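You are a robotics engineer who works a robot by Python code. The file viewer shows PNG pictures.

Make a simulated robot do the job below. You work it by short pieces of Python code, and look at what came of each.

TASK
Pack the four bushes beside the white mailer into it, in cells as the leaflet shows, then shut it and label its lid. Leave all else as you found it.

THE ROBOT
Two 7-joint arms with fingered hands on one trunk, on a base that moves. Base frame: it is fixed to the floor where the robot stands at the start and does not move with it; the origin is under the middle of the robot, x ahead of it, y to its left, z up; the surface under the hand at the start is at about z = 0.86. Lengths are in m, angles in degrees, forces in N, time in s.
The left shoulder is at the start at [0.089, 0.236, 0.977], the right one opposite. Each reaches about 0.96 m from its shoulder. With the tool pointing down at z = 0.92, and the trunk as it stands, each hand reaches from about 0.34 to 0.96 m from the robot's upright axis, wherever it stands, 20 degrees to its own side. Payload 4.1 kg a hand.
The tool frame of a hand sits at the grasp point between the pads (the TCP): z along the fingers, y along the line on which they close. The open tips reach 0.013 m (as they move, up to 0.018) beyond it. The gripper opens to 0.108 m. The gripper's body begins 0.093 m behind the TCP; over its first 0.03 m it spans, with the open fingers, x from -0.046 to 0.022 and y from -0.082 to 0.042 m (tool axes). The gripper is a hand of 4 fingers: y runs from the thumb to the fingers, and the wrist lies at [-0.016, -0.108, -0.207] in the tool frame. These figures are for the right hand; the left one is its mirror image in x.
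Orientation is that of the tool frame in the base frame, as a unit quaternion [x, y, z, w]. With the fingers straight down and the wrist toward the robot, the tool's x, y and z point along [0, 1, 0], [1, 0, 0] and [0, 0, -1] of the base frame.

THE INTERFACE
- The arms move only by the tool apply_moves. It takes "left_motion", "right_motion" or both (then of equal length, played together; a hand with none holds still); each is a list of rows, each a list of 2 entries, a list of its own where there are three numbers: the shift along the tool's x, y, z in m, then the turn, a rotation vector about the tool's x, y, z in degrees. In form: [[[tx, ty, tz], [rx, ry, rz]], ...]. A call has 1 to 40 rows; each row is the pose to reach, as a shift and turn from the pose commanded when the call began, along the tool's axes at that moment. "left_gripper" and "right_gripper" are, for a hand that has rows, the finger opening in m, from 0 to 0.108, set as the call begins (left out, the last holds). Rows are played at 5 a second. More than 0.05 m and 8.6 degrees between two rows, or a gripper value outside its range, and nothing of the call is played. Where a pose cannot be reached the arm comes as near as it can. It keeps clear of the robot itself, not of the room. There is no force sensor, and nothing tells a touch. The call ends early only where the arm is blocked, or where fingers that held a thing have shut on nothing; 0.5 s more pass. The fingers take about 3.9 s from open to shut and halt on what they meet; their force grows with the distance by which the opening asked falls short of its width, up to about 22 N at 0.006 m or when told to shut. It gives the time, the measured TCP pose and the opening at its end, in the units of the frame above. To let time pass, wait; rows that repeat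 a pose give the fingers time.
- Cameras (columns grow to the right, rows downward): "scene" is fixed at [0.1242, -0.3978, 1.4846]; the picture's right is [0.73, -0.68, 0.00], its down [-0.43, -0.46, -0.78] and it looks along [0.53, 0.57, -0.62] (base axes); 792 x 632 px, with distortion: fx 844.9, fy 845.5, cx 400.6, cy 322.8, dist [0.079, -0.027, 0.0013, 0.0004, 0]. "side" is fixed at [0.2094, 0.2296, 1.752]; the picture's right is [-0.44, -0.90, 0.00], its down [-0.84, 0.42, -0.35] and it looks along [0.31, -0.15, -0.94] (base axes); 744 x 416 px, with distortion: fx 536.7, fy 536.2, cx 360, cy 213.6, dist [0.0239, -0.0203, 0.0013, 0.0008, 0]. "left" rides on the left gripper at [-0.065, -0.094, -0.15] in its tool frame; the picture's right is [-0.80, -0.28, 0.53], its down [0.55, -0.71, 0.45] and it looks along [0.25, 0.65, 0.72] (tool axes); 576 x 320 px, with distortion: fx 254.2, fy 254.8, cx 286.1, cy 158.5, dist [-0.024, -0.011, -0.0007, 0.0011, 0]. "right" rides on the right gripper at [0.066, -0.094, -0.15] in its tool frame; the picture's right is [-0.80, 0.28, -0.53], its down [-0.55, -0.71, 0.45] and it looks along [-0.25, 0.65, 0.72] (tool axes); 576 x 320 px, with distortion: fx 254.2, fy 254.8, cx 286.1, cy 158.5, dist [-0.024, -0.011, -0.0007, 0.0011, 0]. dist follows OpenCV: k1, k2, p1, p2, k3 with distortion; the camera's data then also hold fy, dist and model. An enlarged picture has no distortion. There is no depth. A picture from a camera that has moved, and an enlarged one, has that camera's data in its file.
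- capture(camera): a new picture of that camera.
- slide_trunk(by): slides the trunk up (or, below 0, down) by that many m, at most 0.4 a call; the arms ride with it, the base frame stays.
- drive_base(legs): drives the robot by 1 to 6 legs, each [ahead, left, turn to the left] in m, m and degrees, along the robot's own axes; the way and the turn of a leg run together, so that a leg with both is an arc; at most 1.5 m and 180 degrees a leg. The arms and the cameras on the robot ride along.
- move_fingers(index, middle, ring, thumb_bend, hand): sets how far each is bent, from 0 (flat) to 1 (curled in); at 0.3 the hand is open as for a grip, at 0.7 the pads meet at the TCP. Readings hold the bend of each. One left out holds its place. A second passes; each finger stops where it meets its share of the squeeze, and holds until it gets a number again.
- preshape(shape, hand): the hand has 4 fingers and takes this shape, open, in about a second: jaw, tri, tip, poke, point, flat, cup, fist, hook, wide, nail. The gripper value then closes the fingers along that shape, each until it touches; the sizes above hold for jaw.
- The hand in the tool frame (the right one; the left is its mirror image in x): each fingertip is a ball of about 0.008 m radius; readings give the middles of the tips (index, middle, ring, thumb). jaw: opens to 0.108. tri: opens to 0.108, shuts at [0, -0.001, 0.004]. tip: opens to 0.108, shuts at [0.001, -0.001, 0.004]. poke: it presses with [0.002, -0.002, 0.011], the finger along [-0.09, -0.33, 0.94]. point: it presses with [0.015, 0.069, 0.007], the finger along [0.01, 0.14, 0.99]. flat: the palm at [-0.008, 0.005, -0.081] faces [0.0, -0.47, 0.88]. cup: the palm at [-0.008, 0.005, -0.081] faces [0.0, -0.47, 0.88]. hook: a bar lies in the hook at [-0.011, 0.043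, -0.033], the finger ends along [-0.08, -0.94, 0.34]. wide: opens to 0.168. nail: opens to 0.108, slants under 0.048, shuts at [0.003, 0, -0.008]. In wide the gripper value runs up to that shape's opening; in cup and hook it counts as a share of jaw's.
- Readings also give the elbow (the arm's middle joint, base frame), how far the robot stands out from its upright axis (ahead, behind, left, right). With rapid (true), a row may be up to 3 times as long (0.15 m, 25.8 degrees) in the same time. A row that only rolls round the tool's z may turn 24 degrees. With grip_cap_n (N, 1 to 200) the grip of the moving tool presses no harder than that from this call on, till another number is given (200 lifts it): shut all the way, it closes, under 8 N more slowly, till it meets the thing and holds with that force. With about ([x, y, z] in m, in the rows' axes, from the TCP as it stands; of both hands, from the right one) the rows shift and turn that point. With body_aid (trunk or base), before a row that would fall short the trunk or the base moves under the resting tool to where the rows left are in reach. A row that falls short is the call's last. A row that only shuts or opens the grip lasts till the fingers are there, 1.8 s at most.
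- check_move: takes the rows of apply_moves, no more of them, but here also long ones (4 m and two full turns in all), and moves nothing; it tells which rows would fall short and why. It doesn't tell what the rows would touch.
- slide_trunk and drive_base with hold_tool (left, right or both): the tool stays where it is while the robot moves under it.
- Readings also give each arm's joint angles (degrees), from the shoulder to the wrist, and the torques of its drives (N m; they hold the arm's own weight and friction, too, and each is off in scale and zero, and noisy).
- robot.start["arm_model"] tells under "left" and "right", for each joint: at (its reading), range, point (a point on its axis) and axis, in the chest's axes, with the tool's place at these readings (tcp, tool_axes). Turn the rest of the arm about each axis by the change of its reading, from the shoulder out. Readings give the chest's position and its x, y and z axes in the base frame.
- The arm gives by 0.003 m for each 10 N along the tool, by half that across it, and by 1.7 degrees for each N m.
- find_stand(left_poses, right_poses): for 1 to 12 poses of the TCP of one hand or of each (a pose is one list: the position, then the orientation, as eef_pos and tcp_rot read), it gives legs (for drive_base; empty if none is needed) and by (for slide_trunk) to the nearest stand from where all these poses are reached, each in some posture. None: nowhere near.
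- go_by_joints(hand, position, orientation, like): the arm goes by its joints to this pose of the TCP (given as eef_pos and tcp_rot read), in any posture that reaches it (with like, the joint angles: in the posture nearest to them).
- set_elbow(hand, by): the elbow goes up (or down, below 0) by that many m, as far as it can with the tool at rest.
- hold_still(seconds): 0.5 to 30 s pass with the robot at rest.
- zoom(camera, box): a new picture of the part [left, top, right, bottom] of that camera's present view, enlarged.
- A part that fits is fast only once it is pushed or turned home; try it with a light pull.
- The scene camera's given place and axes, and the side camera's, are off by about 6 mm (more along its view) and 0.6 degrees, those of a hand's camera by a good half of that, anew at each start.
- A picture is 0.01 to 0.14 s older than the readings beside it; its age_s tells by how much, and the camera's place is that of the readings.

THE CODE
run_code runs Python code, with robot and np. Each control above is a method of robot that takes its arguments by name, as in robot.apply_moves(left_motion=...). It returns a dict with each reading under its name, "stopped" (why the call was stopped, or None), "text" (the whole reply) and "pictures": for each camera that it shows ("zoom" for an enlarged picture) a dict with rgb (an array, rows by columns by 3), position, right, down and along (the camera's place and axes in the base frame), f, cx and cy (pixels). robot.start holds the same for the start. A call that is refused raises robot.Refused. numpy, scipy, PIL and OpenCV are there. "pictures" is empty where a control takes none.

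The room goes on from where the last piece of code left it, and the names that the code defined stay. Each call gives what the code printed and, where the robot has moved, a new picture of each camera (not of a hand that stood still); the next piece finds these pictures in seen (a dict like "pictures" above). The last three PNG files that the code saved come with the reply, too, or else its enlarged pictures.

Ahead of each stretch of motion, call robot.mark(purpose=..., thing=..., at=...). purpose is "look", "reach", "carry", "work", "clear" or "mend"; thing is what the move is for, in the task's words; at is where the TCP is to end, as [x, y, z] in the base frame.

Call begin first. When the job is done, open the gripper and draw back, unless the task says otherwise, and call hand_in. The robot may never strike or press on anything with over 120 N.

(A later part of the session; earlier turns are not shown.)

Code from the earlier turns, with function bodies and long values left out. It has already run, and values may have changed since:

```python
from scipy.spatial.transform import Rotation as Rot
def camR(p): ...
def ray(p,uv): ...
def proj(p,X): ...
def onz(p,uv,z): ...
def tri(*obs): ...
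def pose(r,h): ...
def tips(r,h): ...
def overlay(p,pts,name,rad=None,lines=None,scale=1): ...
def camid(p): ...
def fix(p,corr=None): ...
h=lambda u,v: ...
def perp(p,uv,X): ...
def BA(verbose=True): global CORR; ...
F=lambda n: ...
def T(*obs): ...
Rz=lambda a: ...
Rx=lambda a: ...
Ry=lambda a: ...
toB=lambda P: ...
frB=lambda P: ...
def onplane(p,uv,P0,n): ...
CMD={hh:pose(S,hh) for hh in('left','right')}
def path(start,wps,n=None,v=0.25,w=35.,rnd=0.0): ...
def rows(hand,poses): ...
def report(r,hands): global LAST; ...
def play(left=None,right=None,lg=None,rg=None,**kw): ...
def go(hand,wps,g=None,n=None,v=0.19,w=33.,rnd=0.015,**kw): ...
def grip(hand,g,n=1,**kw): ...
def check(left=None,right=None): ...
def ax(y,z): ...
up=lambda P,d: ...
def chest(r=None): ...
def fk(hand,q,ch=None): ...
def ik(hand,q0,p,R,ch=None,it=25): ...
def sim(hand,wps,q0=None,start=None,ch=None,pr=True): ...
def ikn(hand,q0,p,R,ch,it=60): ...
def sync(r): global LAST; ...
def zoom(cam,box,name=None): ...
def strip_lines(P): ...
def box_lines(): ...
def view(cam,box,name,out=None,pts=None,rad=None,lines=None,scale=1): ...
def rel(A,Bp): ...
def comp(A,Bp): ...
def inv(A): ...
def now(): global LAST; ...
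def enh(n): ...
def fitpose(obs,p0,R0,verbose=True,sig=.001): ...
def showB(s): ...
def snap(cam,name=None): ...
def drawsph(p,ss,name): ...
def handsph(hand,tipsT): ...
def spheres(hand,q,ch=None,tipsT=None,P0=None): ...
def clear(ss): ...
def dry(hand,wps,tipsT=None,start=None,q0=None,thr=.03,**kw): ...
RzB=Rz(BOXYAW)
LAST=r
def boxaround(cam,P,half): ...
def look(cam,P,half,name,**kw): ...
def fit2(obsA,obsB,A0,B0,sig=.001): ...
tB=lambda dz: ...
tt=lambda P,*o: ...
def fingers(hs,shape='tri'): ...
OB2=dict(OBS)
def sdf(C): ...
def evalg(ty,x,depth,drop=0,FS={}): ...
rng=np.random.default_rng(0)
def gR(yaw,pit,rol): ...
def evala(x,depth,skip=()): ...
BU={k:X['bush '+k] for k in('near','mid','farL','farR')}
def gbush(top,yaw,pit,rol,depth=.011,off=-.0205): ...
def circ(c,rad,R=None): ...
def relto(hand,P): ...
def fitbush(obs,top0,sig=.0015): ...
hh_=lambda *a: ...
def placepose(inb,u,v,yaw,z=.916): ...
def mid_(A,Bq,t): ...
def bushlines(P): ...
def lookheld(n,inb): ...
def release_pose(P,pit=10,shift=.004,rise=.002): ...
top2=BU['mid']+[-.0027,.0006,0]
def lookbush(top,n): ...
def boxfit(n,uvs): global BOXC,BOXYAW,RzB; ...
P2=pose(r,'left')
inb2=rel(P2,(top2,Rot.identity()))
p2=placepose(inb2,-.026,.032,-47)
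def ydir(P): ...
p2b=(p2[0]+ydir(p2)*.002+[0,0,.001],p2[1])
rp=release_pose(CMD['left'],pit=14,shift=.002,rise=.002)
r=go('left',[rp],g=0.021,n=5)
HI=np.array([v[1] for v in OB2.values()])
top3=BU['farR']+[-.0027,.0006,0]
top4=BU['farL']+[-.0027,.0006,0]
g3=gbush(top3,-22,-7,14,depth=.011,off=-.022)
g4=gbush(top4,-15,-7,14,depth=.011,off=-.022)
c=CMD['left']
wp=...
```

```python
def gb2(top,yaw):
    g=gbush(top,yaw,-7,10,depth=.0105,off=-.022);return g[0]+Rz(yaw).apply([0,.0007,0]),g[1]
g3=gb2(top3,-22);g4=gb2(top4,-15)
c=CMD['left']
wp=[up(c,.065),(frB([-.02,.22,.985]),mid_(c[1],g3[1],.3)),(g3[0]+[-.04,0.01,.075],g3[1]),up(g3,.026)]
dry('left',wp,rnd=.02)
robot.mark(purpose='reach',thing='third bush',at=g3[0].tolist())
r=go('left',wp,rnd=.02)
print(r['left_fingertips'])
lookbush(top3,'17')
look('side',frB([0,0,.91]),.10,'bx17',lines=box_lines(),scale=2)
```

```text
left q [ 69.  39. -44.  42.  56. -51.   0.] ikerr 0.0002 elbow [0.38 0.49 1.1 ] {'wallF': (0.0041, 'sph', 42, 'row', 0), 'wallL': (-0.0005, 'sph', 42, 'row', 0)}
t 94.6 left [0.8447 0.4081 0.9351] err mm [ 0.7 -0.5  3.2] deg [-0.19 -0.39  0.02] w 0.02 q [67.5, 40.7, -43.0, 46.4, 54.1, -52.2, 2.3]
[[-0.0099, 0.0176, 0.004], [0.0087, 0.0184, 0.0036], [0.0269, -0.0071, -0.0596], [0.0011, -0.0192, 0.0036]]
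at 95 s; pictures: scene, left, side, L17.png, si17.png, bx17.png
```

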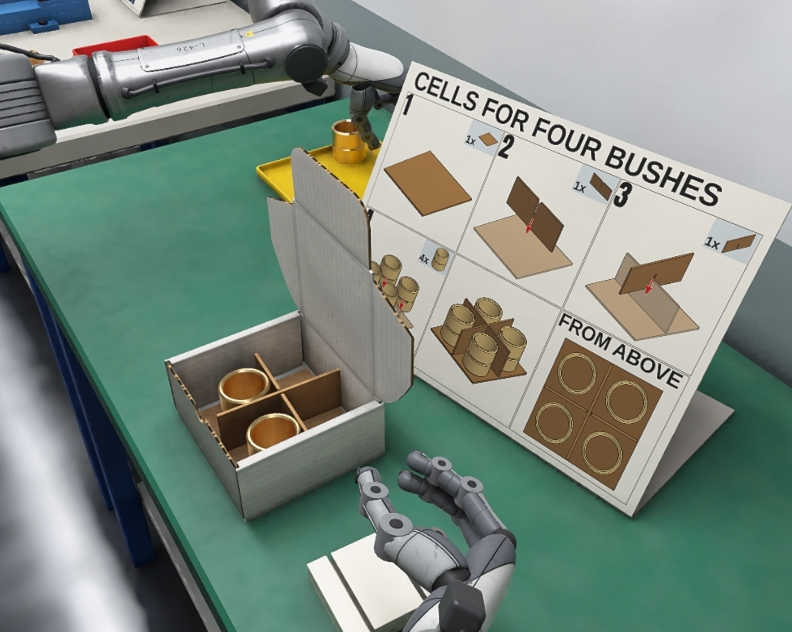

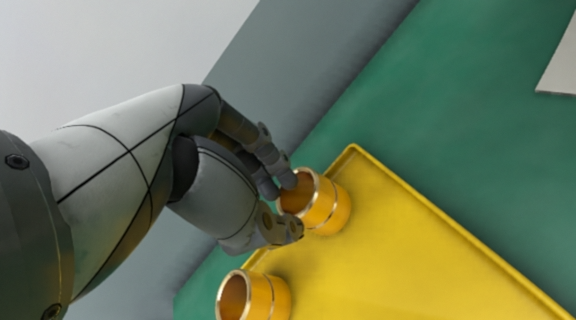

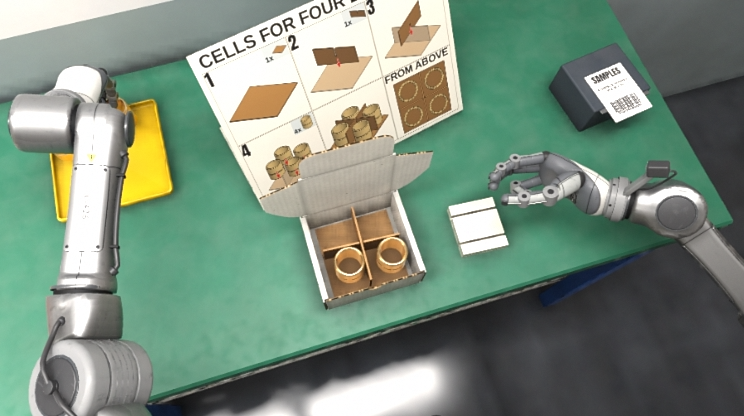

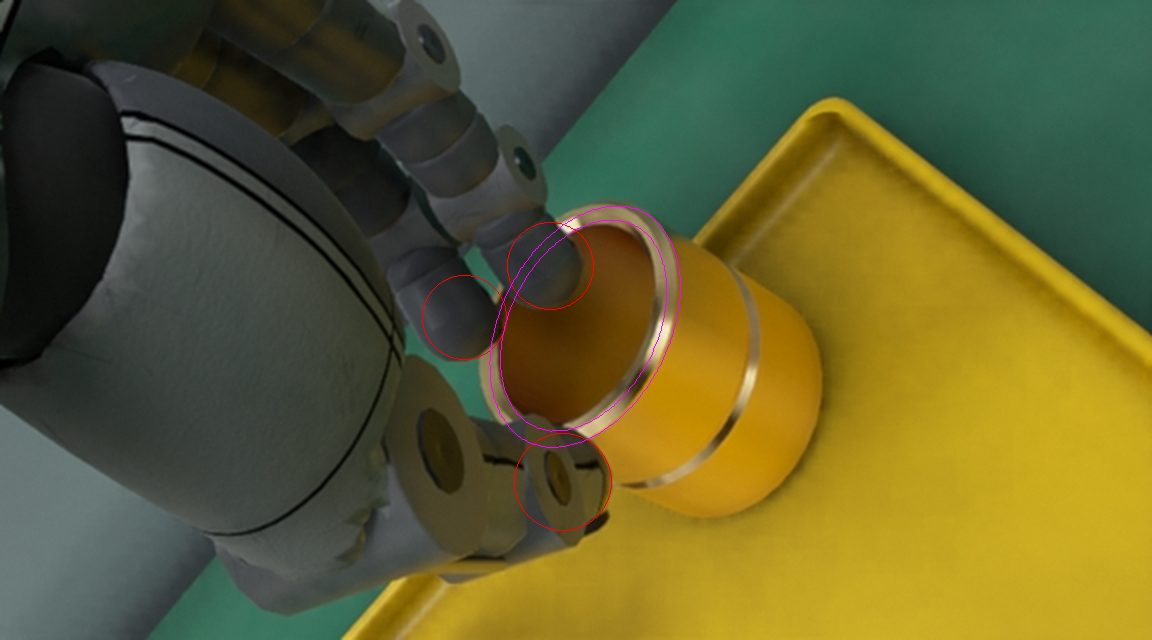

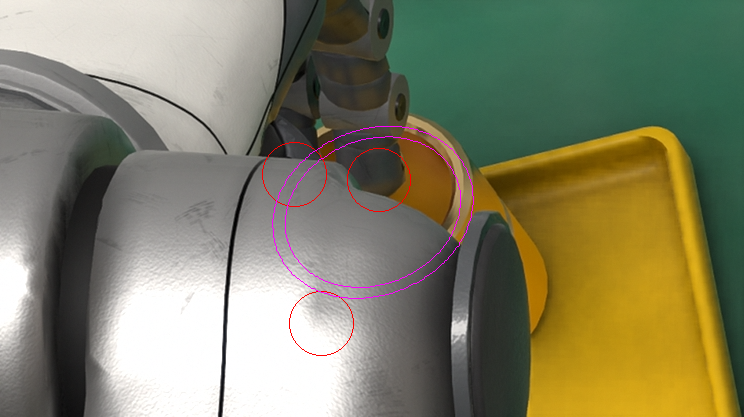

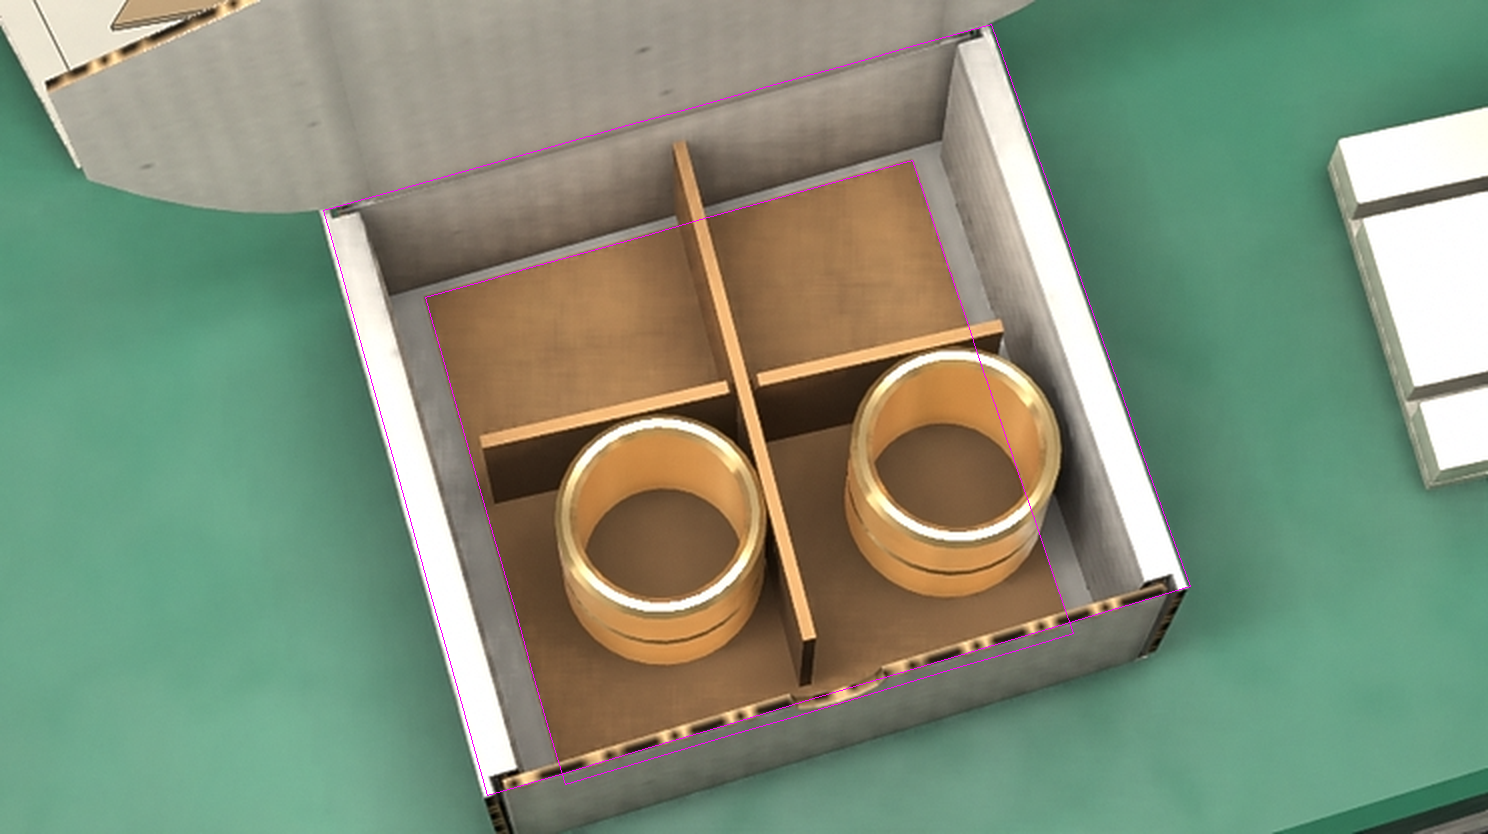

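```python
boxfit('bx17',hh_((321,208),(989,26),(1187,588),(484,796)))
print([toB(onz(F('bx17'),h(*u),.916)) for u in[(679,142),(809,639),(481,442),(1002,325),(955,445),(660,515)]])
c=relto('left',g3);c=(c[0]+[.0003,.0004,.001],c[1])
r=go('left',[c],n=5)
r=grip('left',0.0,n=1)
print(r['left_fingertips']);P3=pose(r,'left')
look('left',top3,.06,'a',lines=[circ(top3,.024),circ(top3-[0,0,.049],.025)],scale=2)
```

```text
box [0.4352 0.1163 0.    ] -9.960424860025118
[array([ 0.0718, -0.0044,  0.916 ]), array([-0.0565,  0.0015,  0.916 ]), array([0.0116, 0.0624, 0.916 ]), array([ 0.0041, -0.0658,  0.916 ]), array([-0.0213, -0.0457,  0.916 ]), array([-0.0178,  0.0265,  0.916 ])]
t 95.9 left [0.8453 0.4091 0.9074] err mm [ 1.8 -0.5  3.7] deg [-0.12 -0.48 -0.08] w 0.02 q [65.9, 39.5, -43.1, 44.9, 53.6, -49.6, 1.7]
t 97.4 left [0.8452 0.4091 0.9069] err mm [ 1.7 -0.5  3.2] deg [-0.09 -0.32 -0.06] w 0.0041 q [65.8, 39.5, -43.1, 44.9, 53.6, -49.7, 1.7]
[[-0.0075, 0.0095, 0.0039], [0.0085, 0.0099, 0.0041], [0.0269, -0.0075, -0.0651], [-0.0005, -0.0074, 0.0027]]
at 97 s; pictures: scene, left, side, a.png
```

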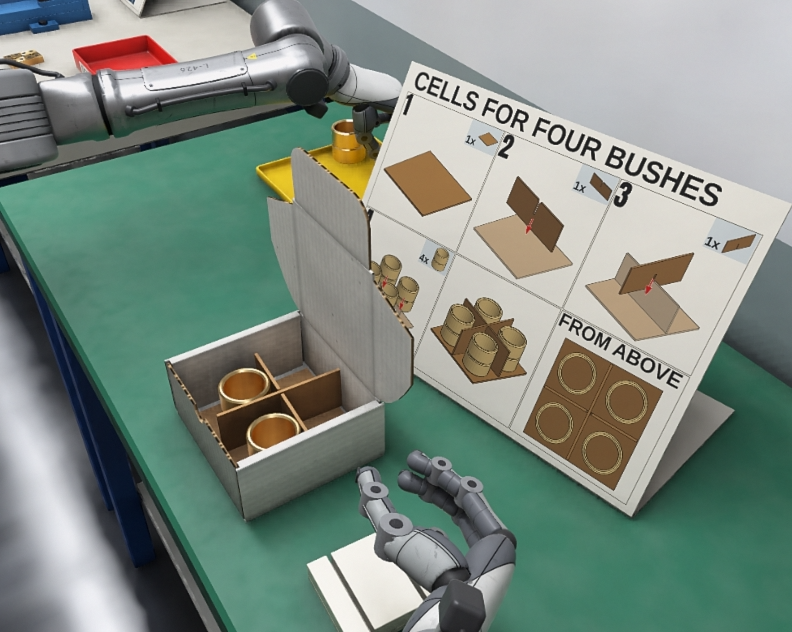

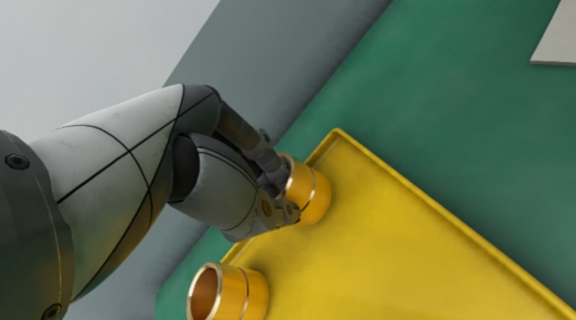

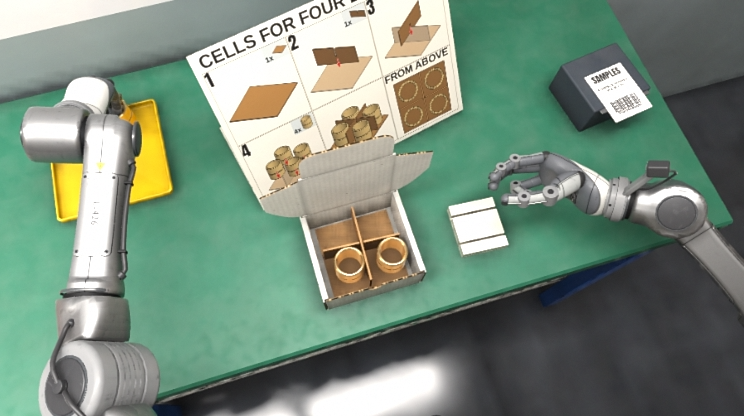

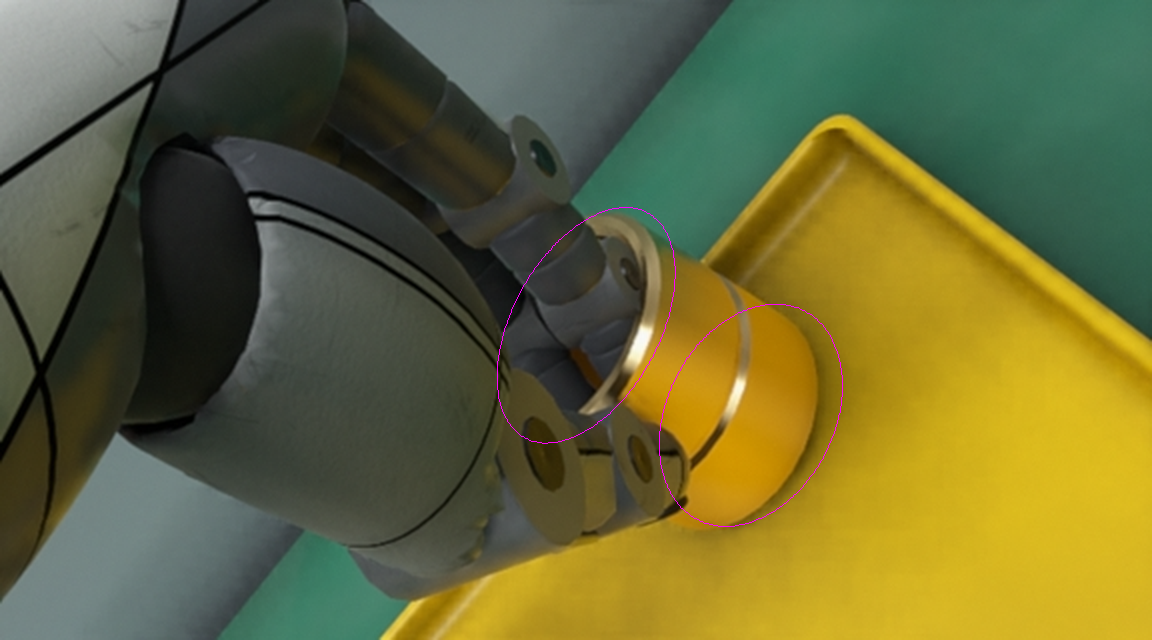

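```python
inb3=rel(P3,(top3+[.001,.003,0],Rot.identity()))
p3=placepose(inb3,.036,-.038,-52)
c=CMD['left']
wp=[(c[0]+[-.003,0,.035],c[1]),(c[0]+[-.06,0.01,.085],c[1]),(frB([0.0,.25,1.0]),mid_(c[1],p3[1],.7)),(frB([0.0,.08,1.0]),p3[1]),up(p3,.072)]
dry('left',wp,rnd=.02)
robot.mark(purpose='carry',thing='third bush, to the back right cell',at=p3[0].tolist())
r=go('left',wp,rnd=.02)
bp=lookheld('18',inb3)
```

```text
left q [ 58.  39. -50. 127.  44. -81.  34.] ikerr 0.0002 elbow [0.35 0.51 1.03] {'lid': (0.009, 'sph', 37, 'row', 39)}
t 103.5 left [0.4517 0.0903 0.982 ] err mm [-0.1  0.2  0.1] deg [-0.04 -0.06 -0.02] w 0.0033 q [58.6, 39.9, -50.5, 127.5, 44.1, -80.0, 34.9]
expected top [ 0.0359 -0.0378  0.9881] [[-0.0075, 0.0095, 0.0039], [0.0079, 0.0099, 0.0039], [0.0272, -0.0053, -0.072], [-0.0012, -0.0075, 0.0034]]
at 103 s; pictures: scene, left, side, L18.png, si18.png, sc18.png
```

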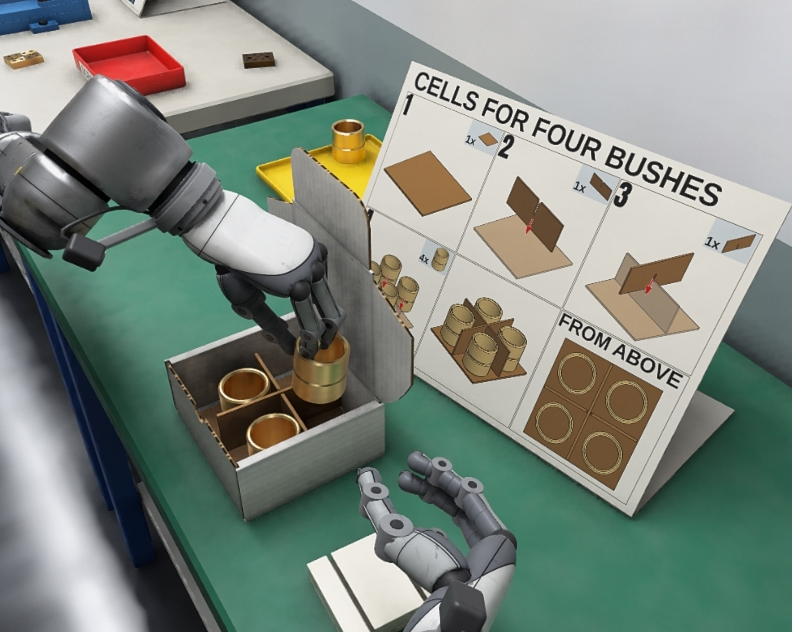

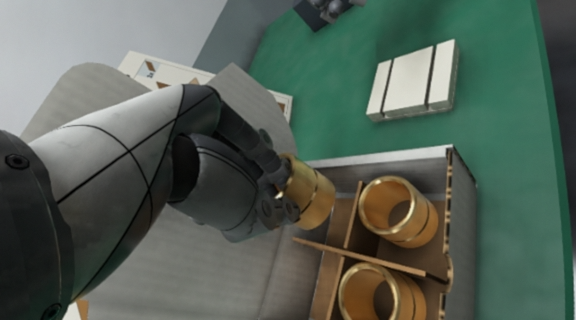

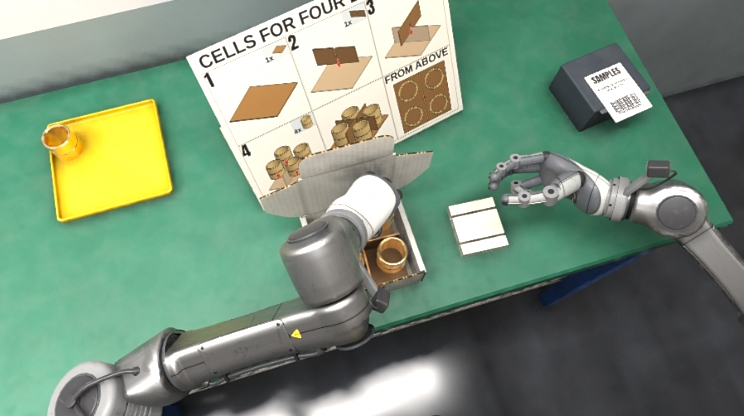

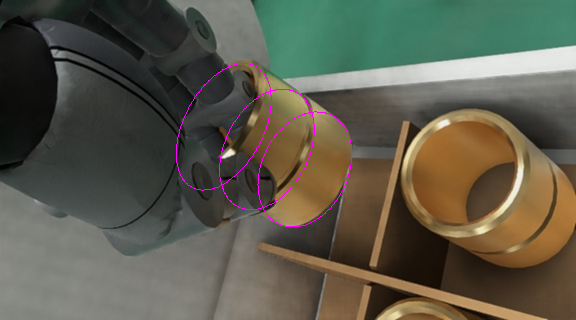

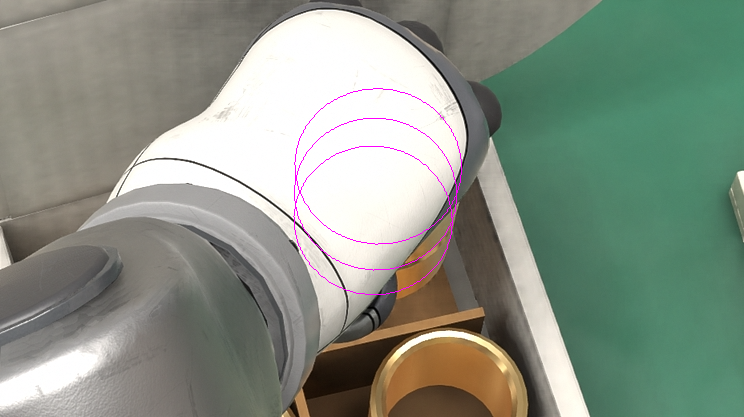

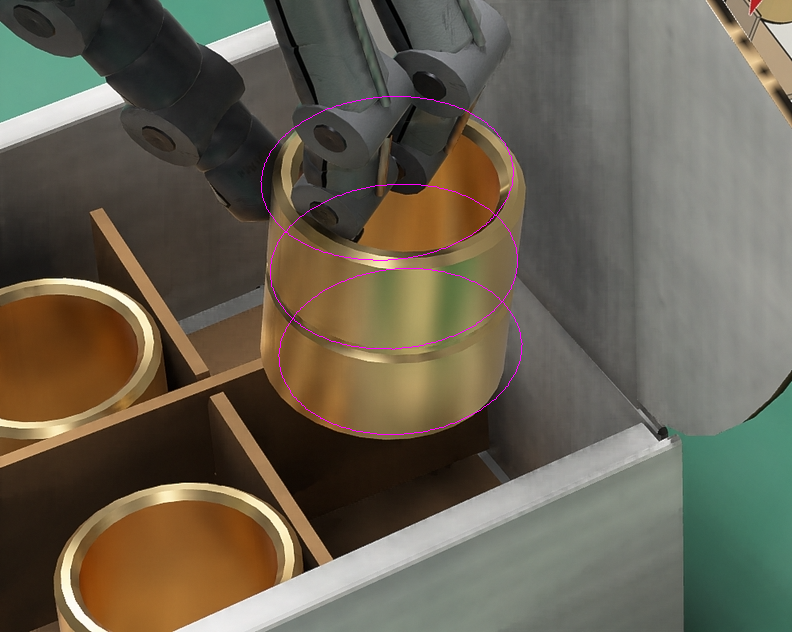

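```python
bp=fitbush([('sc18',[(270,190),(300,242),(395,270),(480,247),(525,185),(500,135)],.025,-.0015),('sc18',[(272,296),(330,346),(400,358),(470,338)],.025,-.025),('sc18',[(264,365),(310,418),(390,439),(470,418),(502,380)],.025,-.0485),
('L18',[(270,95),(258,133),(232,158),(250,62)],.025,-.0015),('L18',[(309,120),(300,162),(278,189)],.025,-.025),('L18',[(351,150),(336,200),(295,228),(338,118)],.025,-.0485),
('si18',[(400,298),(425,284),(443,260)],.025,-.0485)],bp[0])
print('top',toB(bp[0]),'bottom',toB(bp[0]+bp[1].apply([0,0,-.05])),'lowest',min(p[2] for p in bushlines(bp)[2])-.0015)
```

```text
fit cost 46.8 top [0.4643 0.0697 0.9884] tilt [5.2035 2.723 ] ['L18', 'sc18', 'si18'] [ 0.0021 -0.0006 -0.0012 -0.0011 -0.0008  0.0011 -0.0004  0.0011 -0.0003]
top [ 0.0367 -0.0409  0.9884] bottom [ 0.0336 -0.0368  0.9386] lowest 0.9360535459896242
at 103 s; pictures: none, as the robot has not moved
```

```python
c=CMD['left'];d=RzB.apply([.0042,.002,0])
r=go('left',[(c[0]+d+[0,0,-.012],c[1]),(c[0]+d+[0,0,-.072],c[1])],n=10,rnd=.003)
print(r['left_fingertips'])
look('scene',frB([.03,-.035,.92]),.065,'a',lines=box_lines());look('left',frB([.03,-.035,.92]),.065,'b',scale=2)
```

```text
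t 106.0 left [0.4565 0.092  0.912 ] err mm [0.2 0.7 2.1] deg [-0.26 -0.11 -0.05] w 0.0032 q [51.6, 38.6, -54.7, 124.6, 35.8, -74.2, 32.7]
[[-0.0091, 0.0104, 0.0039], [0.0079, 0.0099, 0.0039], [0.0272, -0.0053, -0.072], [-0.0012, -0.0075, 0.0034]]
at 106 s; pictures: scene, left, side, a.png, b.png
```

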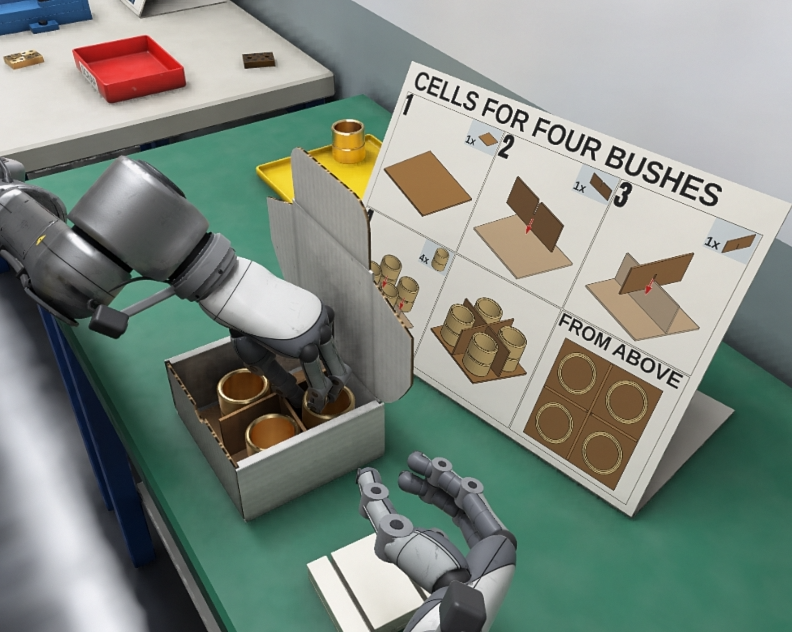

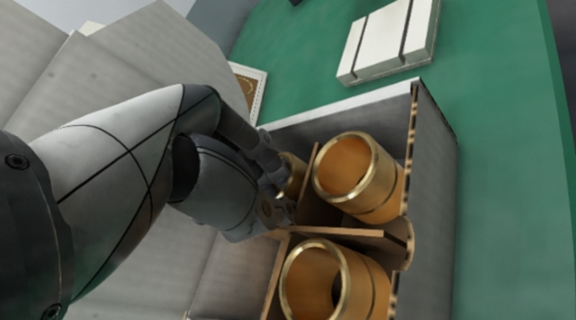

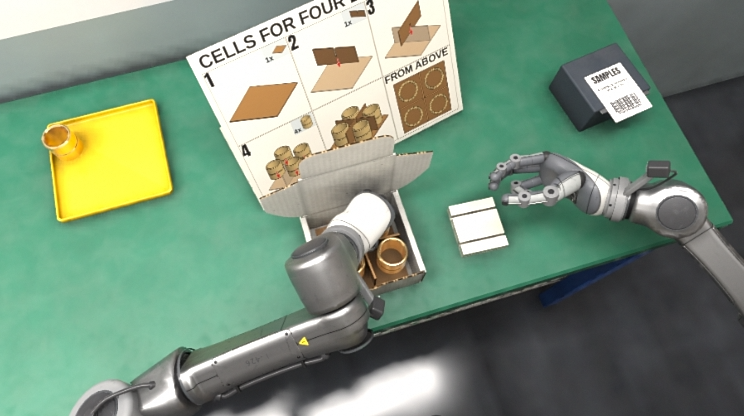

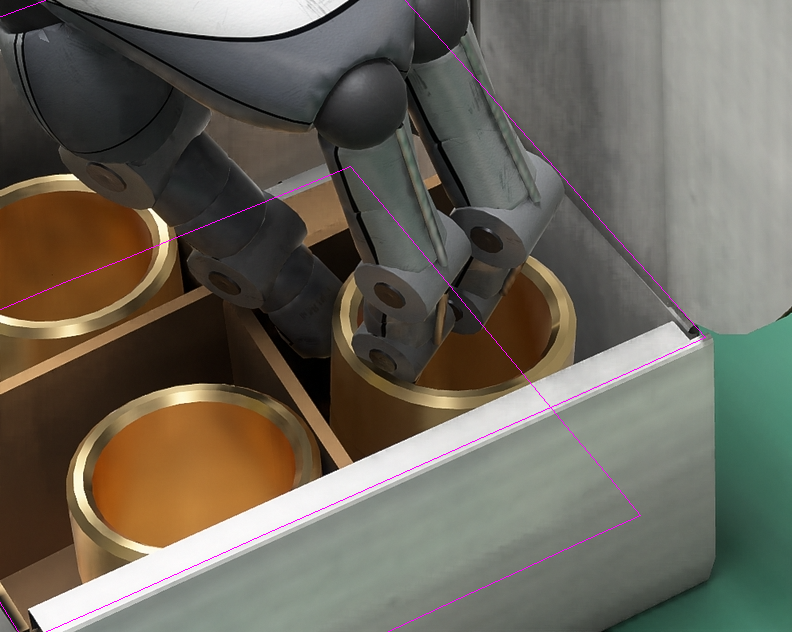

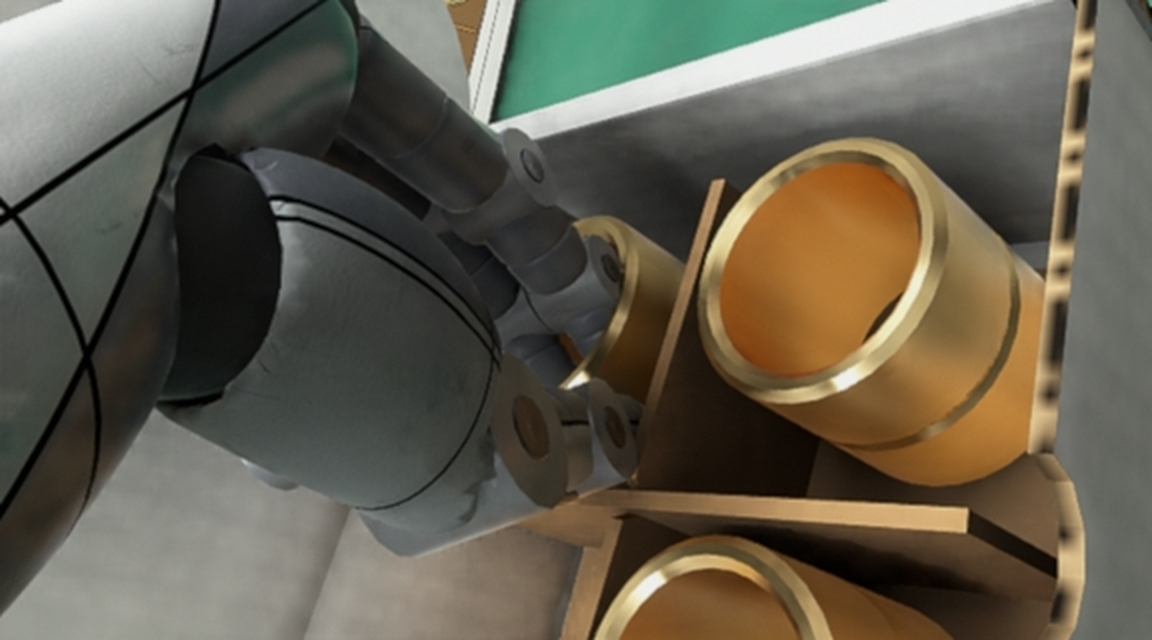

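```python
c=CMD['left']
robot.mark(purpose='clear',thing='third bush',at=up(c,.05)[0].tolist())
def letgo(c): return [(c[0]+RzB.apply([du,0,dz]),c[1]) for du,dz in[(0,0),(0,.002),(0,.006),(-.001,.012),(-.002,.022),(-.004,.034),(-.006,.042)]]
r=play(left=letgo(c),lg=.021)
print(r['left_fingertips'])
look('scene',frB([.03,-.035,.92]),.075,'a')
```

```text
t 108.9 left [0.4495 0.0924 0.9531] err mm [-0.9  0.   1.2] deg [-0.34 -0.25 -0.05] w 0.0218 q [55.2, 39.4, -52.2, 127.3, 40.1, -78.2, 34.3]
[[-0.0094, 0.0182, 0.0038], [0.0089, 0.0182, 0.0044], [0.0265, -0.0084, -0.0598], [0.0009, -0.0189, 0.0031]]
at 109 s; pictures: scene, left, side, a.png
```

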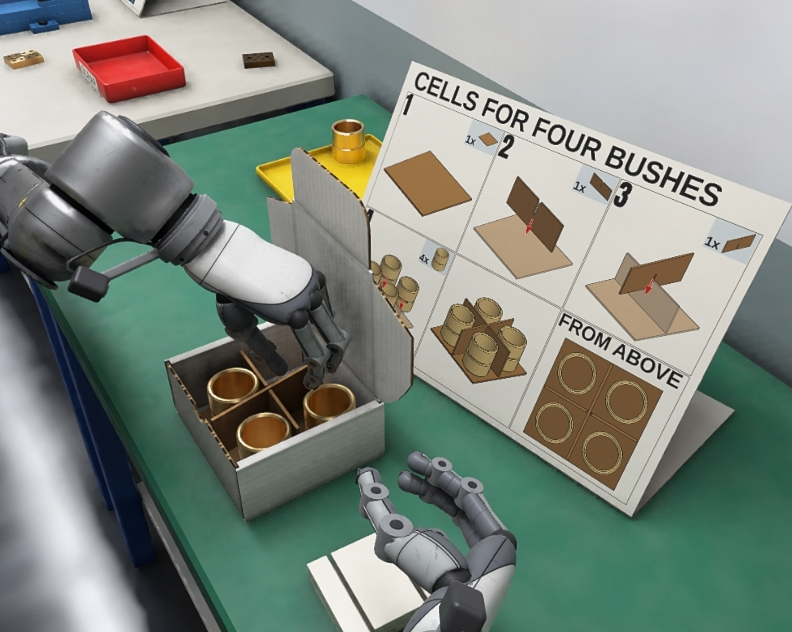

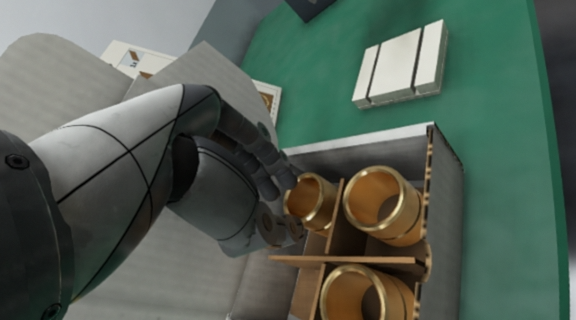

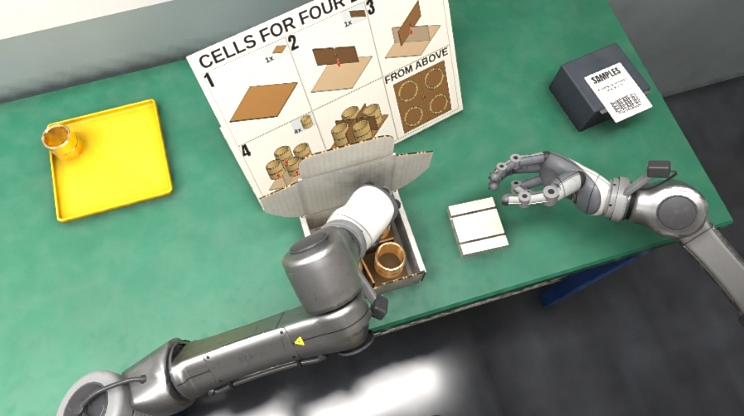

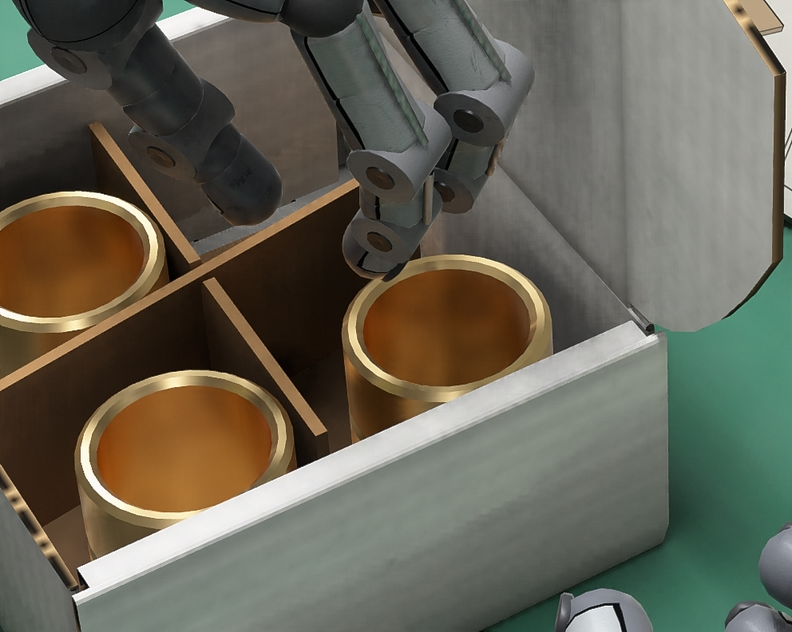

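```python
c=CMD['left']
wp=[(frB([-.005,.03,.985]),c[1]),(frB([-.01,.22,.985]),mid_(c[1],g4[1],.3)),(g4[0]+[-.03,0.0,.07],g4[1]),up(g4,.026)]
dry('left',wp,rnd=.02)
robot.mark(purpose='reach',thing='fourth bush',at=g4[0].tolist())
r=go('left',wp,rnd=.02)
print(r['left_fingertips'])
look('left',top4,.06,'L19',lines=[circ(top4,.024),circ(top4,.021)],pts=tips(LAST,'left')[[0,1,3]],rad=.0075,scale=2)
look('side',frB([0,0,.91]),.10,'bx19',lines=box_lines(),scale=2)
look('scene',frB([0,0,.91]),.09,'bs19')
```

```text
left q [ 64.  47. -42.  46.  56. -51.   2.] ikerr 0.0002 elbow [0.36 0.54 1.09] {'lid': (0.0113, 'sph', 37, 'row', 0)}
t 114.7 left [0.8329 0.5132 0.9339] err mm [0.1 1.4 2. ] deg [ 0.08 -0.08  0.16] w 0.0217 q [63.3, 47.6, -40.1, 48.3, 53.9, -52.8, 3.3]
[[-0.0094, 0.0182, 0.0038], [0.0089, 0.0182, 0.0044], [0.0265, -0.0084, -0.0598], [0.0009, -0.0189, 0.0031]]
at 115 s; pictures: scene, left, side, L19.png, bx19.png, bs19.png
```

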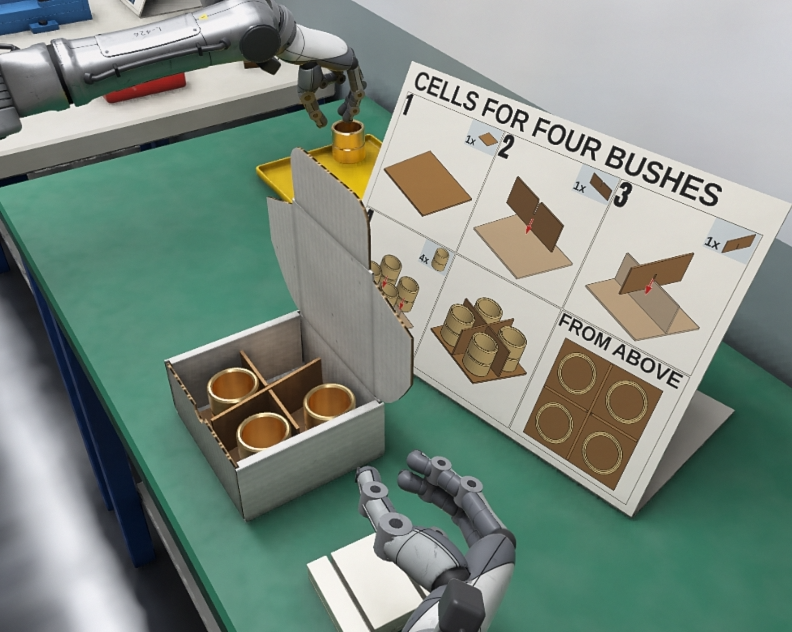

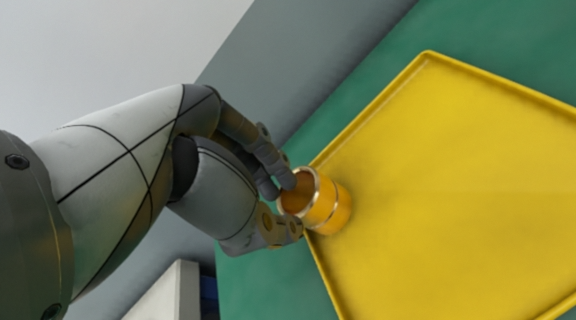

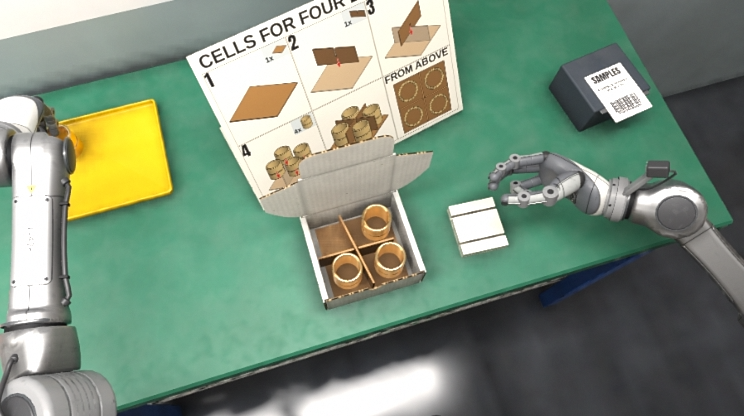

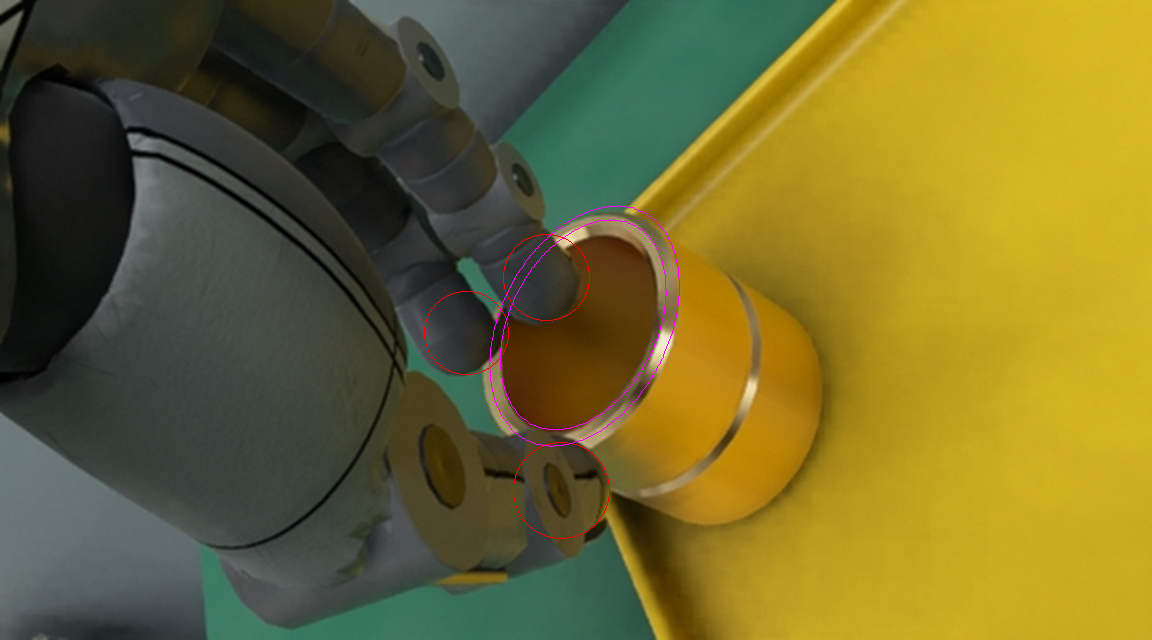

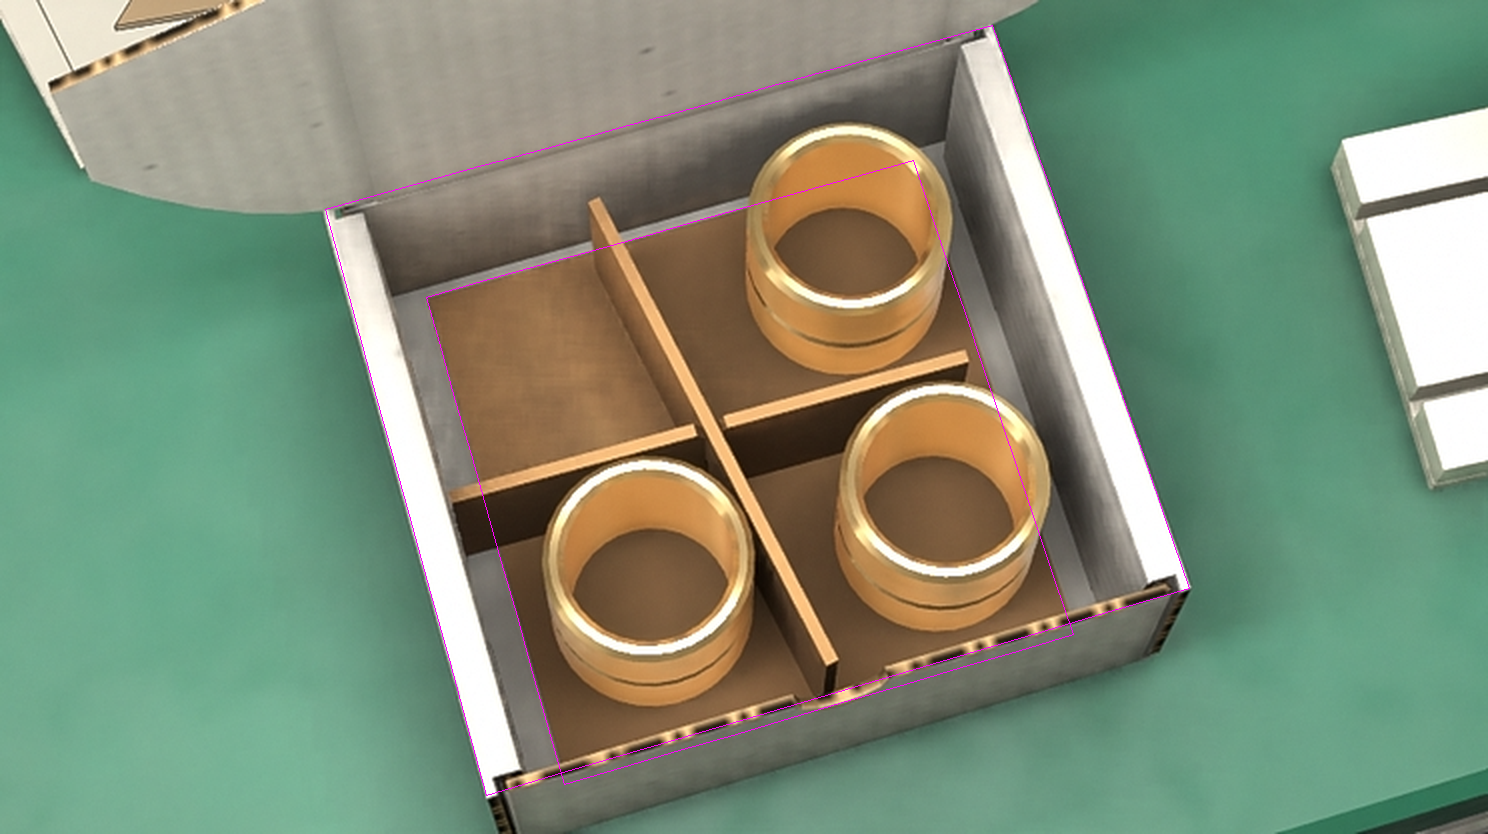

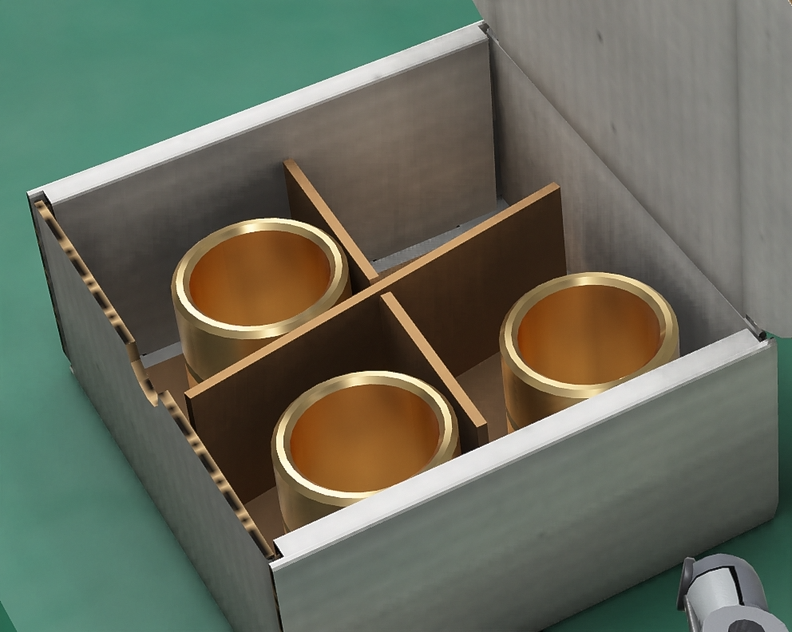

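```python
print([toB(onz(F('bx19'),h(*u),.916)) for u in[(594,199),(832,661),(452,498),(967,356),(944,480),(648,557),(850,217)]])
uv=proj(F('L19'),top4)[0]+np.array([-2+3,9-3])/2
t4=onz(F('L19'),uv,.913);print(t4-top4)
top4=t4;g4=gb2(top4,-15)
c=relto('left',g4);c=(c[0]+[0,0,.0005],c[1])
r=go('left',[c],n=5)
r=grip('left',0.0,n=1)
print(r['left_fingertips']);P4=pose(r,'left')
look('left',top4,.06,'a',lines=[circ(top4,.024),circ(top4-[0,0,.049],.025)],scale=1)
```

```text
[array([0.0636, 0.0205, 0.916 ]), array([-0.0628, -0.0013,  0.916 ]), array([0.0005, 0.0734, 0.916 ]), array([-0.0007, -0.0545,  0.916 ]), array([-0.0286, -0.0397,  0.916 ]), array([-0.0266,  0.0329,  0.916 ]), array([ 0.0413, -0.038 ,  0.916 ])]
[-0.0013  0.0006  0.    ]
t 116.0 left [0.8314 0.5118 0.906 ] err mm [-0.1  0.9  1.6] deg [ 0.08 -0.08  0.16] w 0.0218 q [61.4, 46.6, -40.1, 47.8, 53.0, -50.6, 3.7]
t 117.7 left [0.8315 0.5119 0.9061] err mm [-0.   1.   1.7] deg [ 0.08 -0.08  0.16] w 0.0035 q [61.4, 46.6, -40.1, 47.8, 53.0, -50.6, 3.6]
[[-0.0088, 0.0092, 0.0038], [0.0081, 0.0088, 0.0038], [0.027, -0.0081, -0.0644], [-0.0007, -0.0093, 0.0027]]
at 118 s; pictures: scene, left, side, a.png
```

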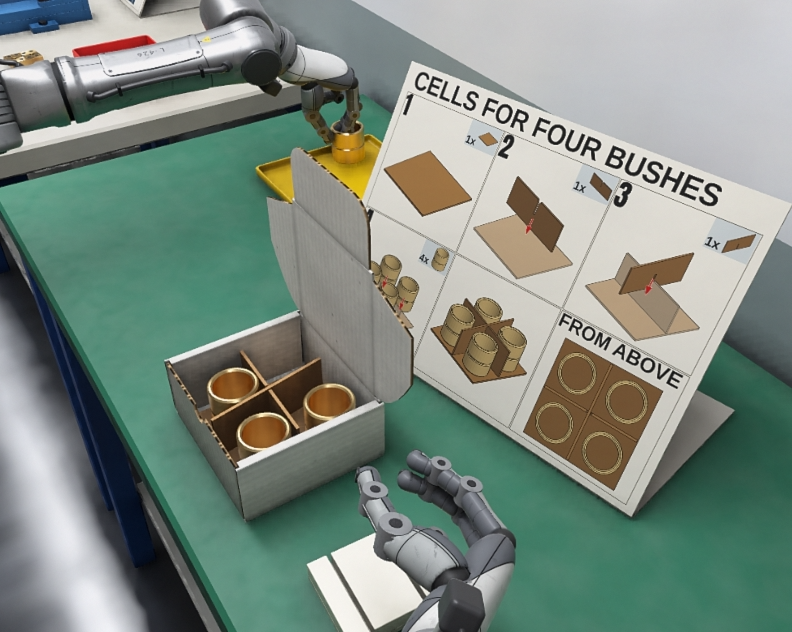

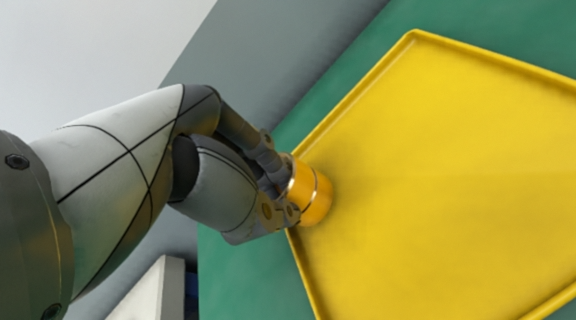

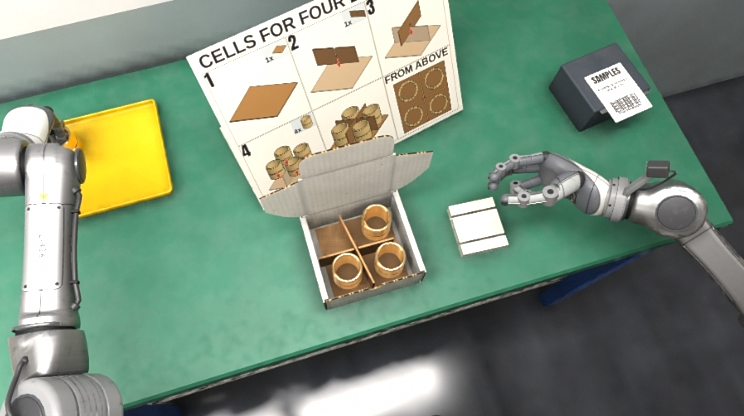

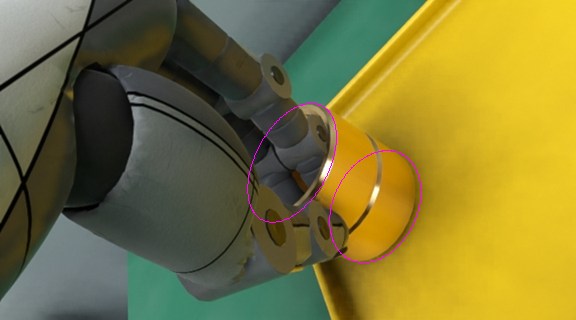

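```python
inb4=rel(P4,(top4+[.0,.001,0],Rot.identity()))
p4=placepose(inb4,.034,.042,-52)
c=CMD['left']
wp=[(c[0]+[-.003,0,.035],c[1]),(c[0]+[-.06,-0.02,.085],c[1]),(frB([-0.005,.25,1.0]),mid_(c[1],p4[1],.7)),(frB([0.0,.12,.995]),p4[1]),up(p4,.076)]
dry('left',wp,rnd=.02)
robot.mark(purpose='carry',thing='fourth bush, to the back left cell',at=p4[0].tolist())
r=go('left',wp,rnd=.02)
bp=lookheld('20',inb4)
```

```text
left q [ 52.  50. -43. 131.  51. -77.  28.] ikerr 0.0002 elbow [0.32 0.58 1.04] {'wingL': (0.0154, 'sph', 37, 'row', 37), 'lid': (0.0106, 'sph', 37, 'row', 39)}
t 123.4 left [0.4645 0.1704 0.9876] err mm [ 0.5 -0.   2.5] deg [ 0.01 -0.05  0.11] w 0.0034 q [53.1, 51.2, -44.1, 132.4, 50.9, -76.1, 29.6]
expected top [0.0345 0.0421 0.9945] [[-0.0104, 0.0096, 0.0047], [0.0094, 0.009, 0.0037], [0.0278, -0.0041, -0.0711], [-0.0007, -0.0093, 0.0027]]
at 123 s; pictures: scene, left, side, L20.png, si20.png, sc20.png
```

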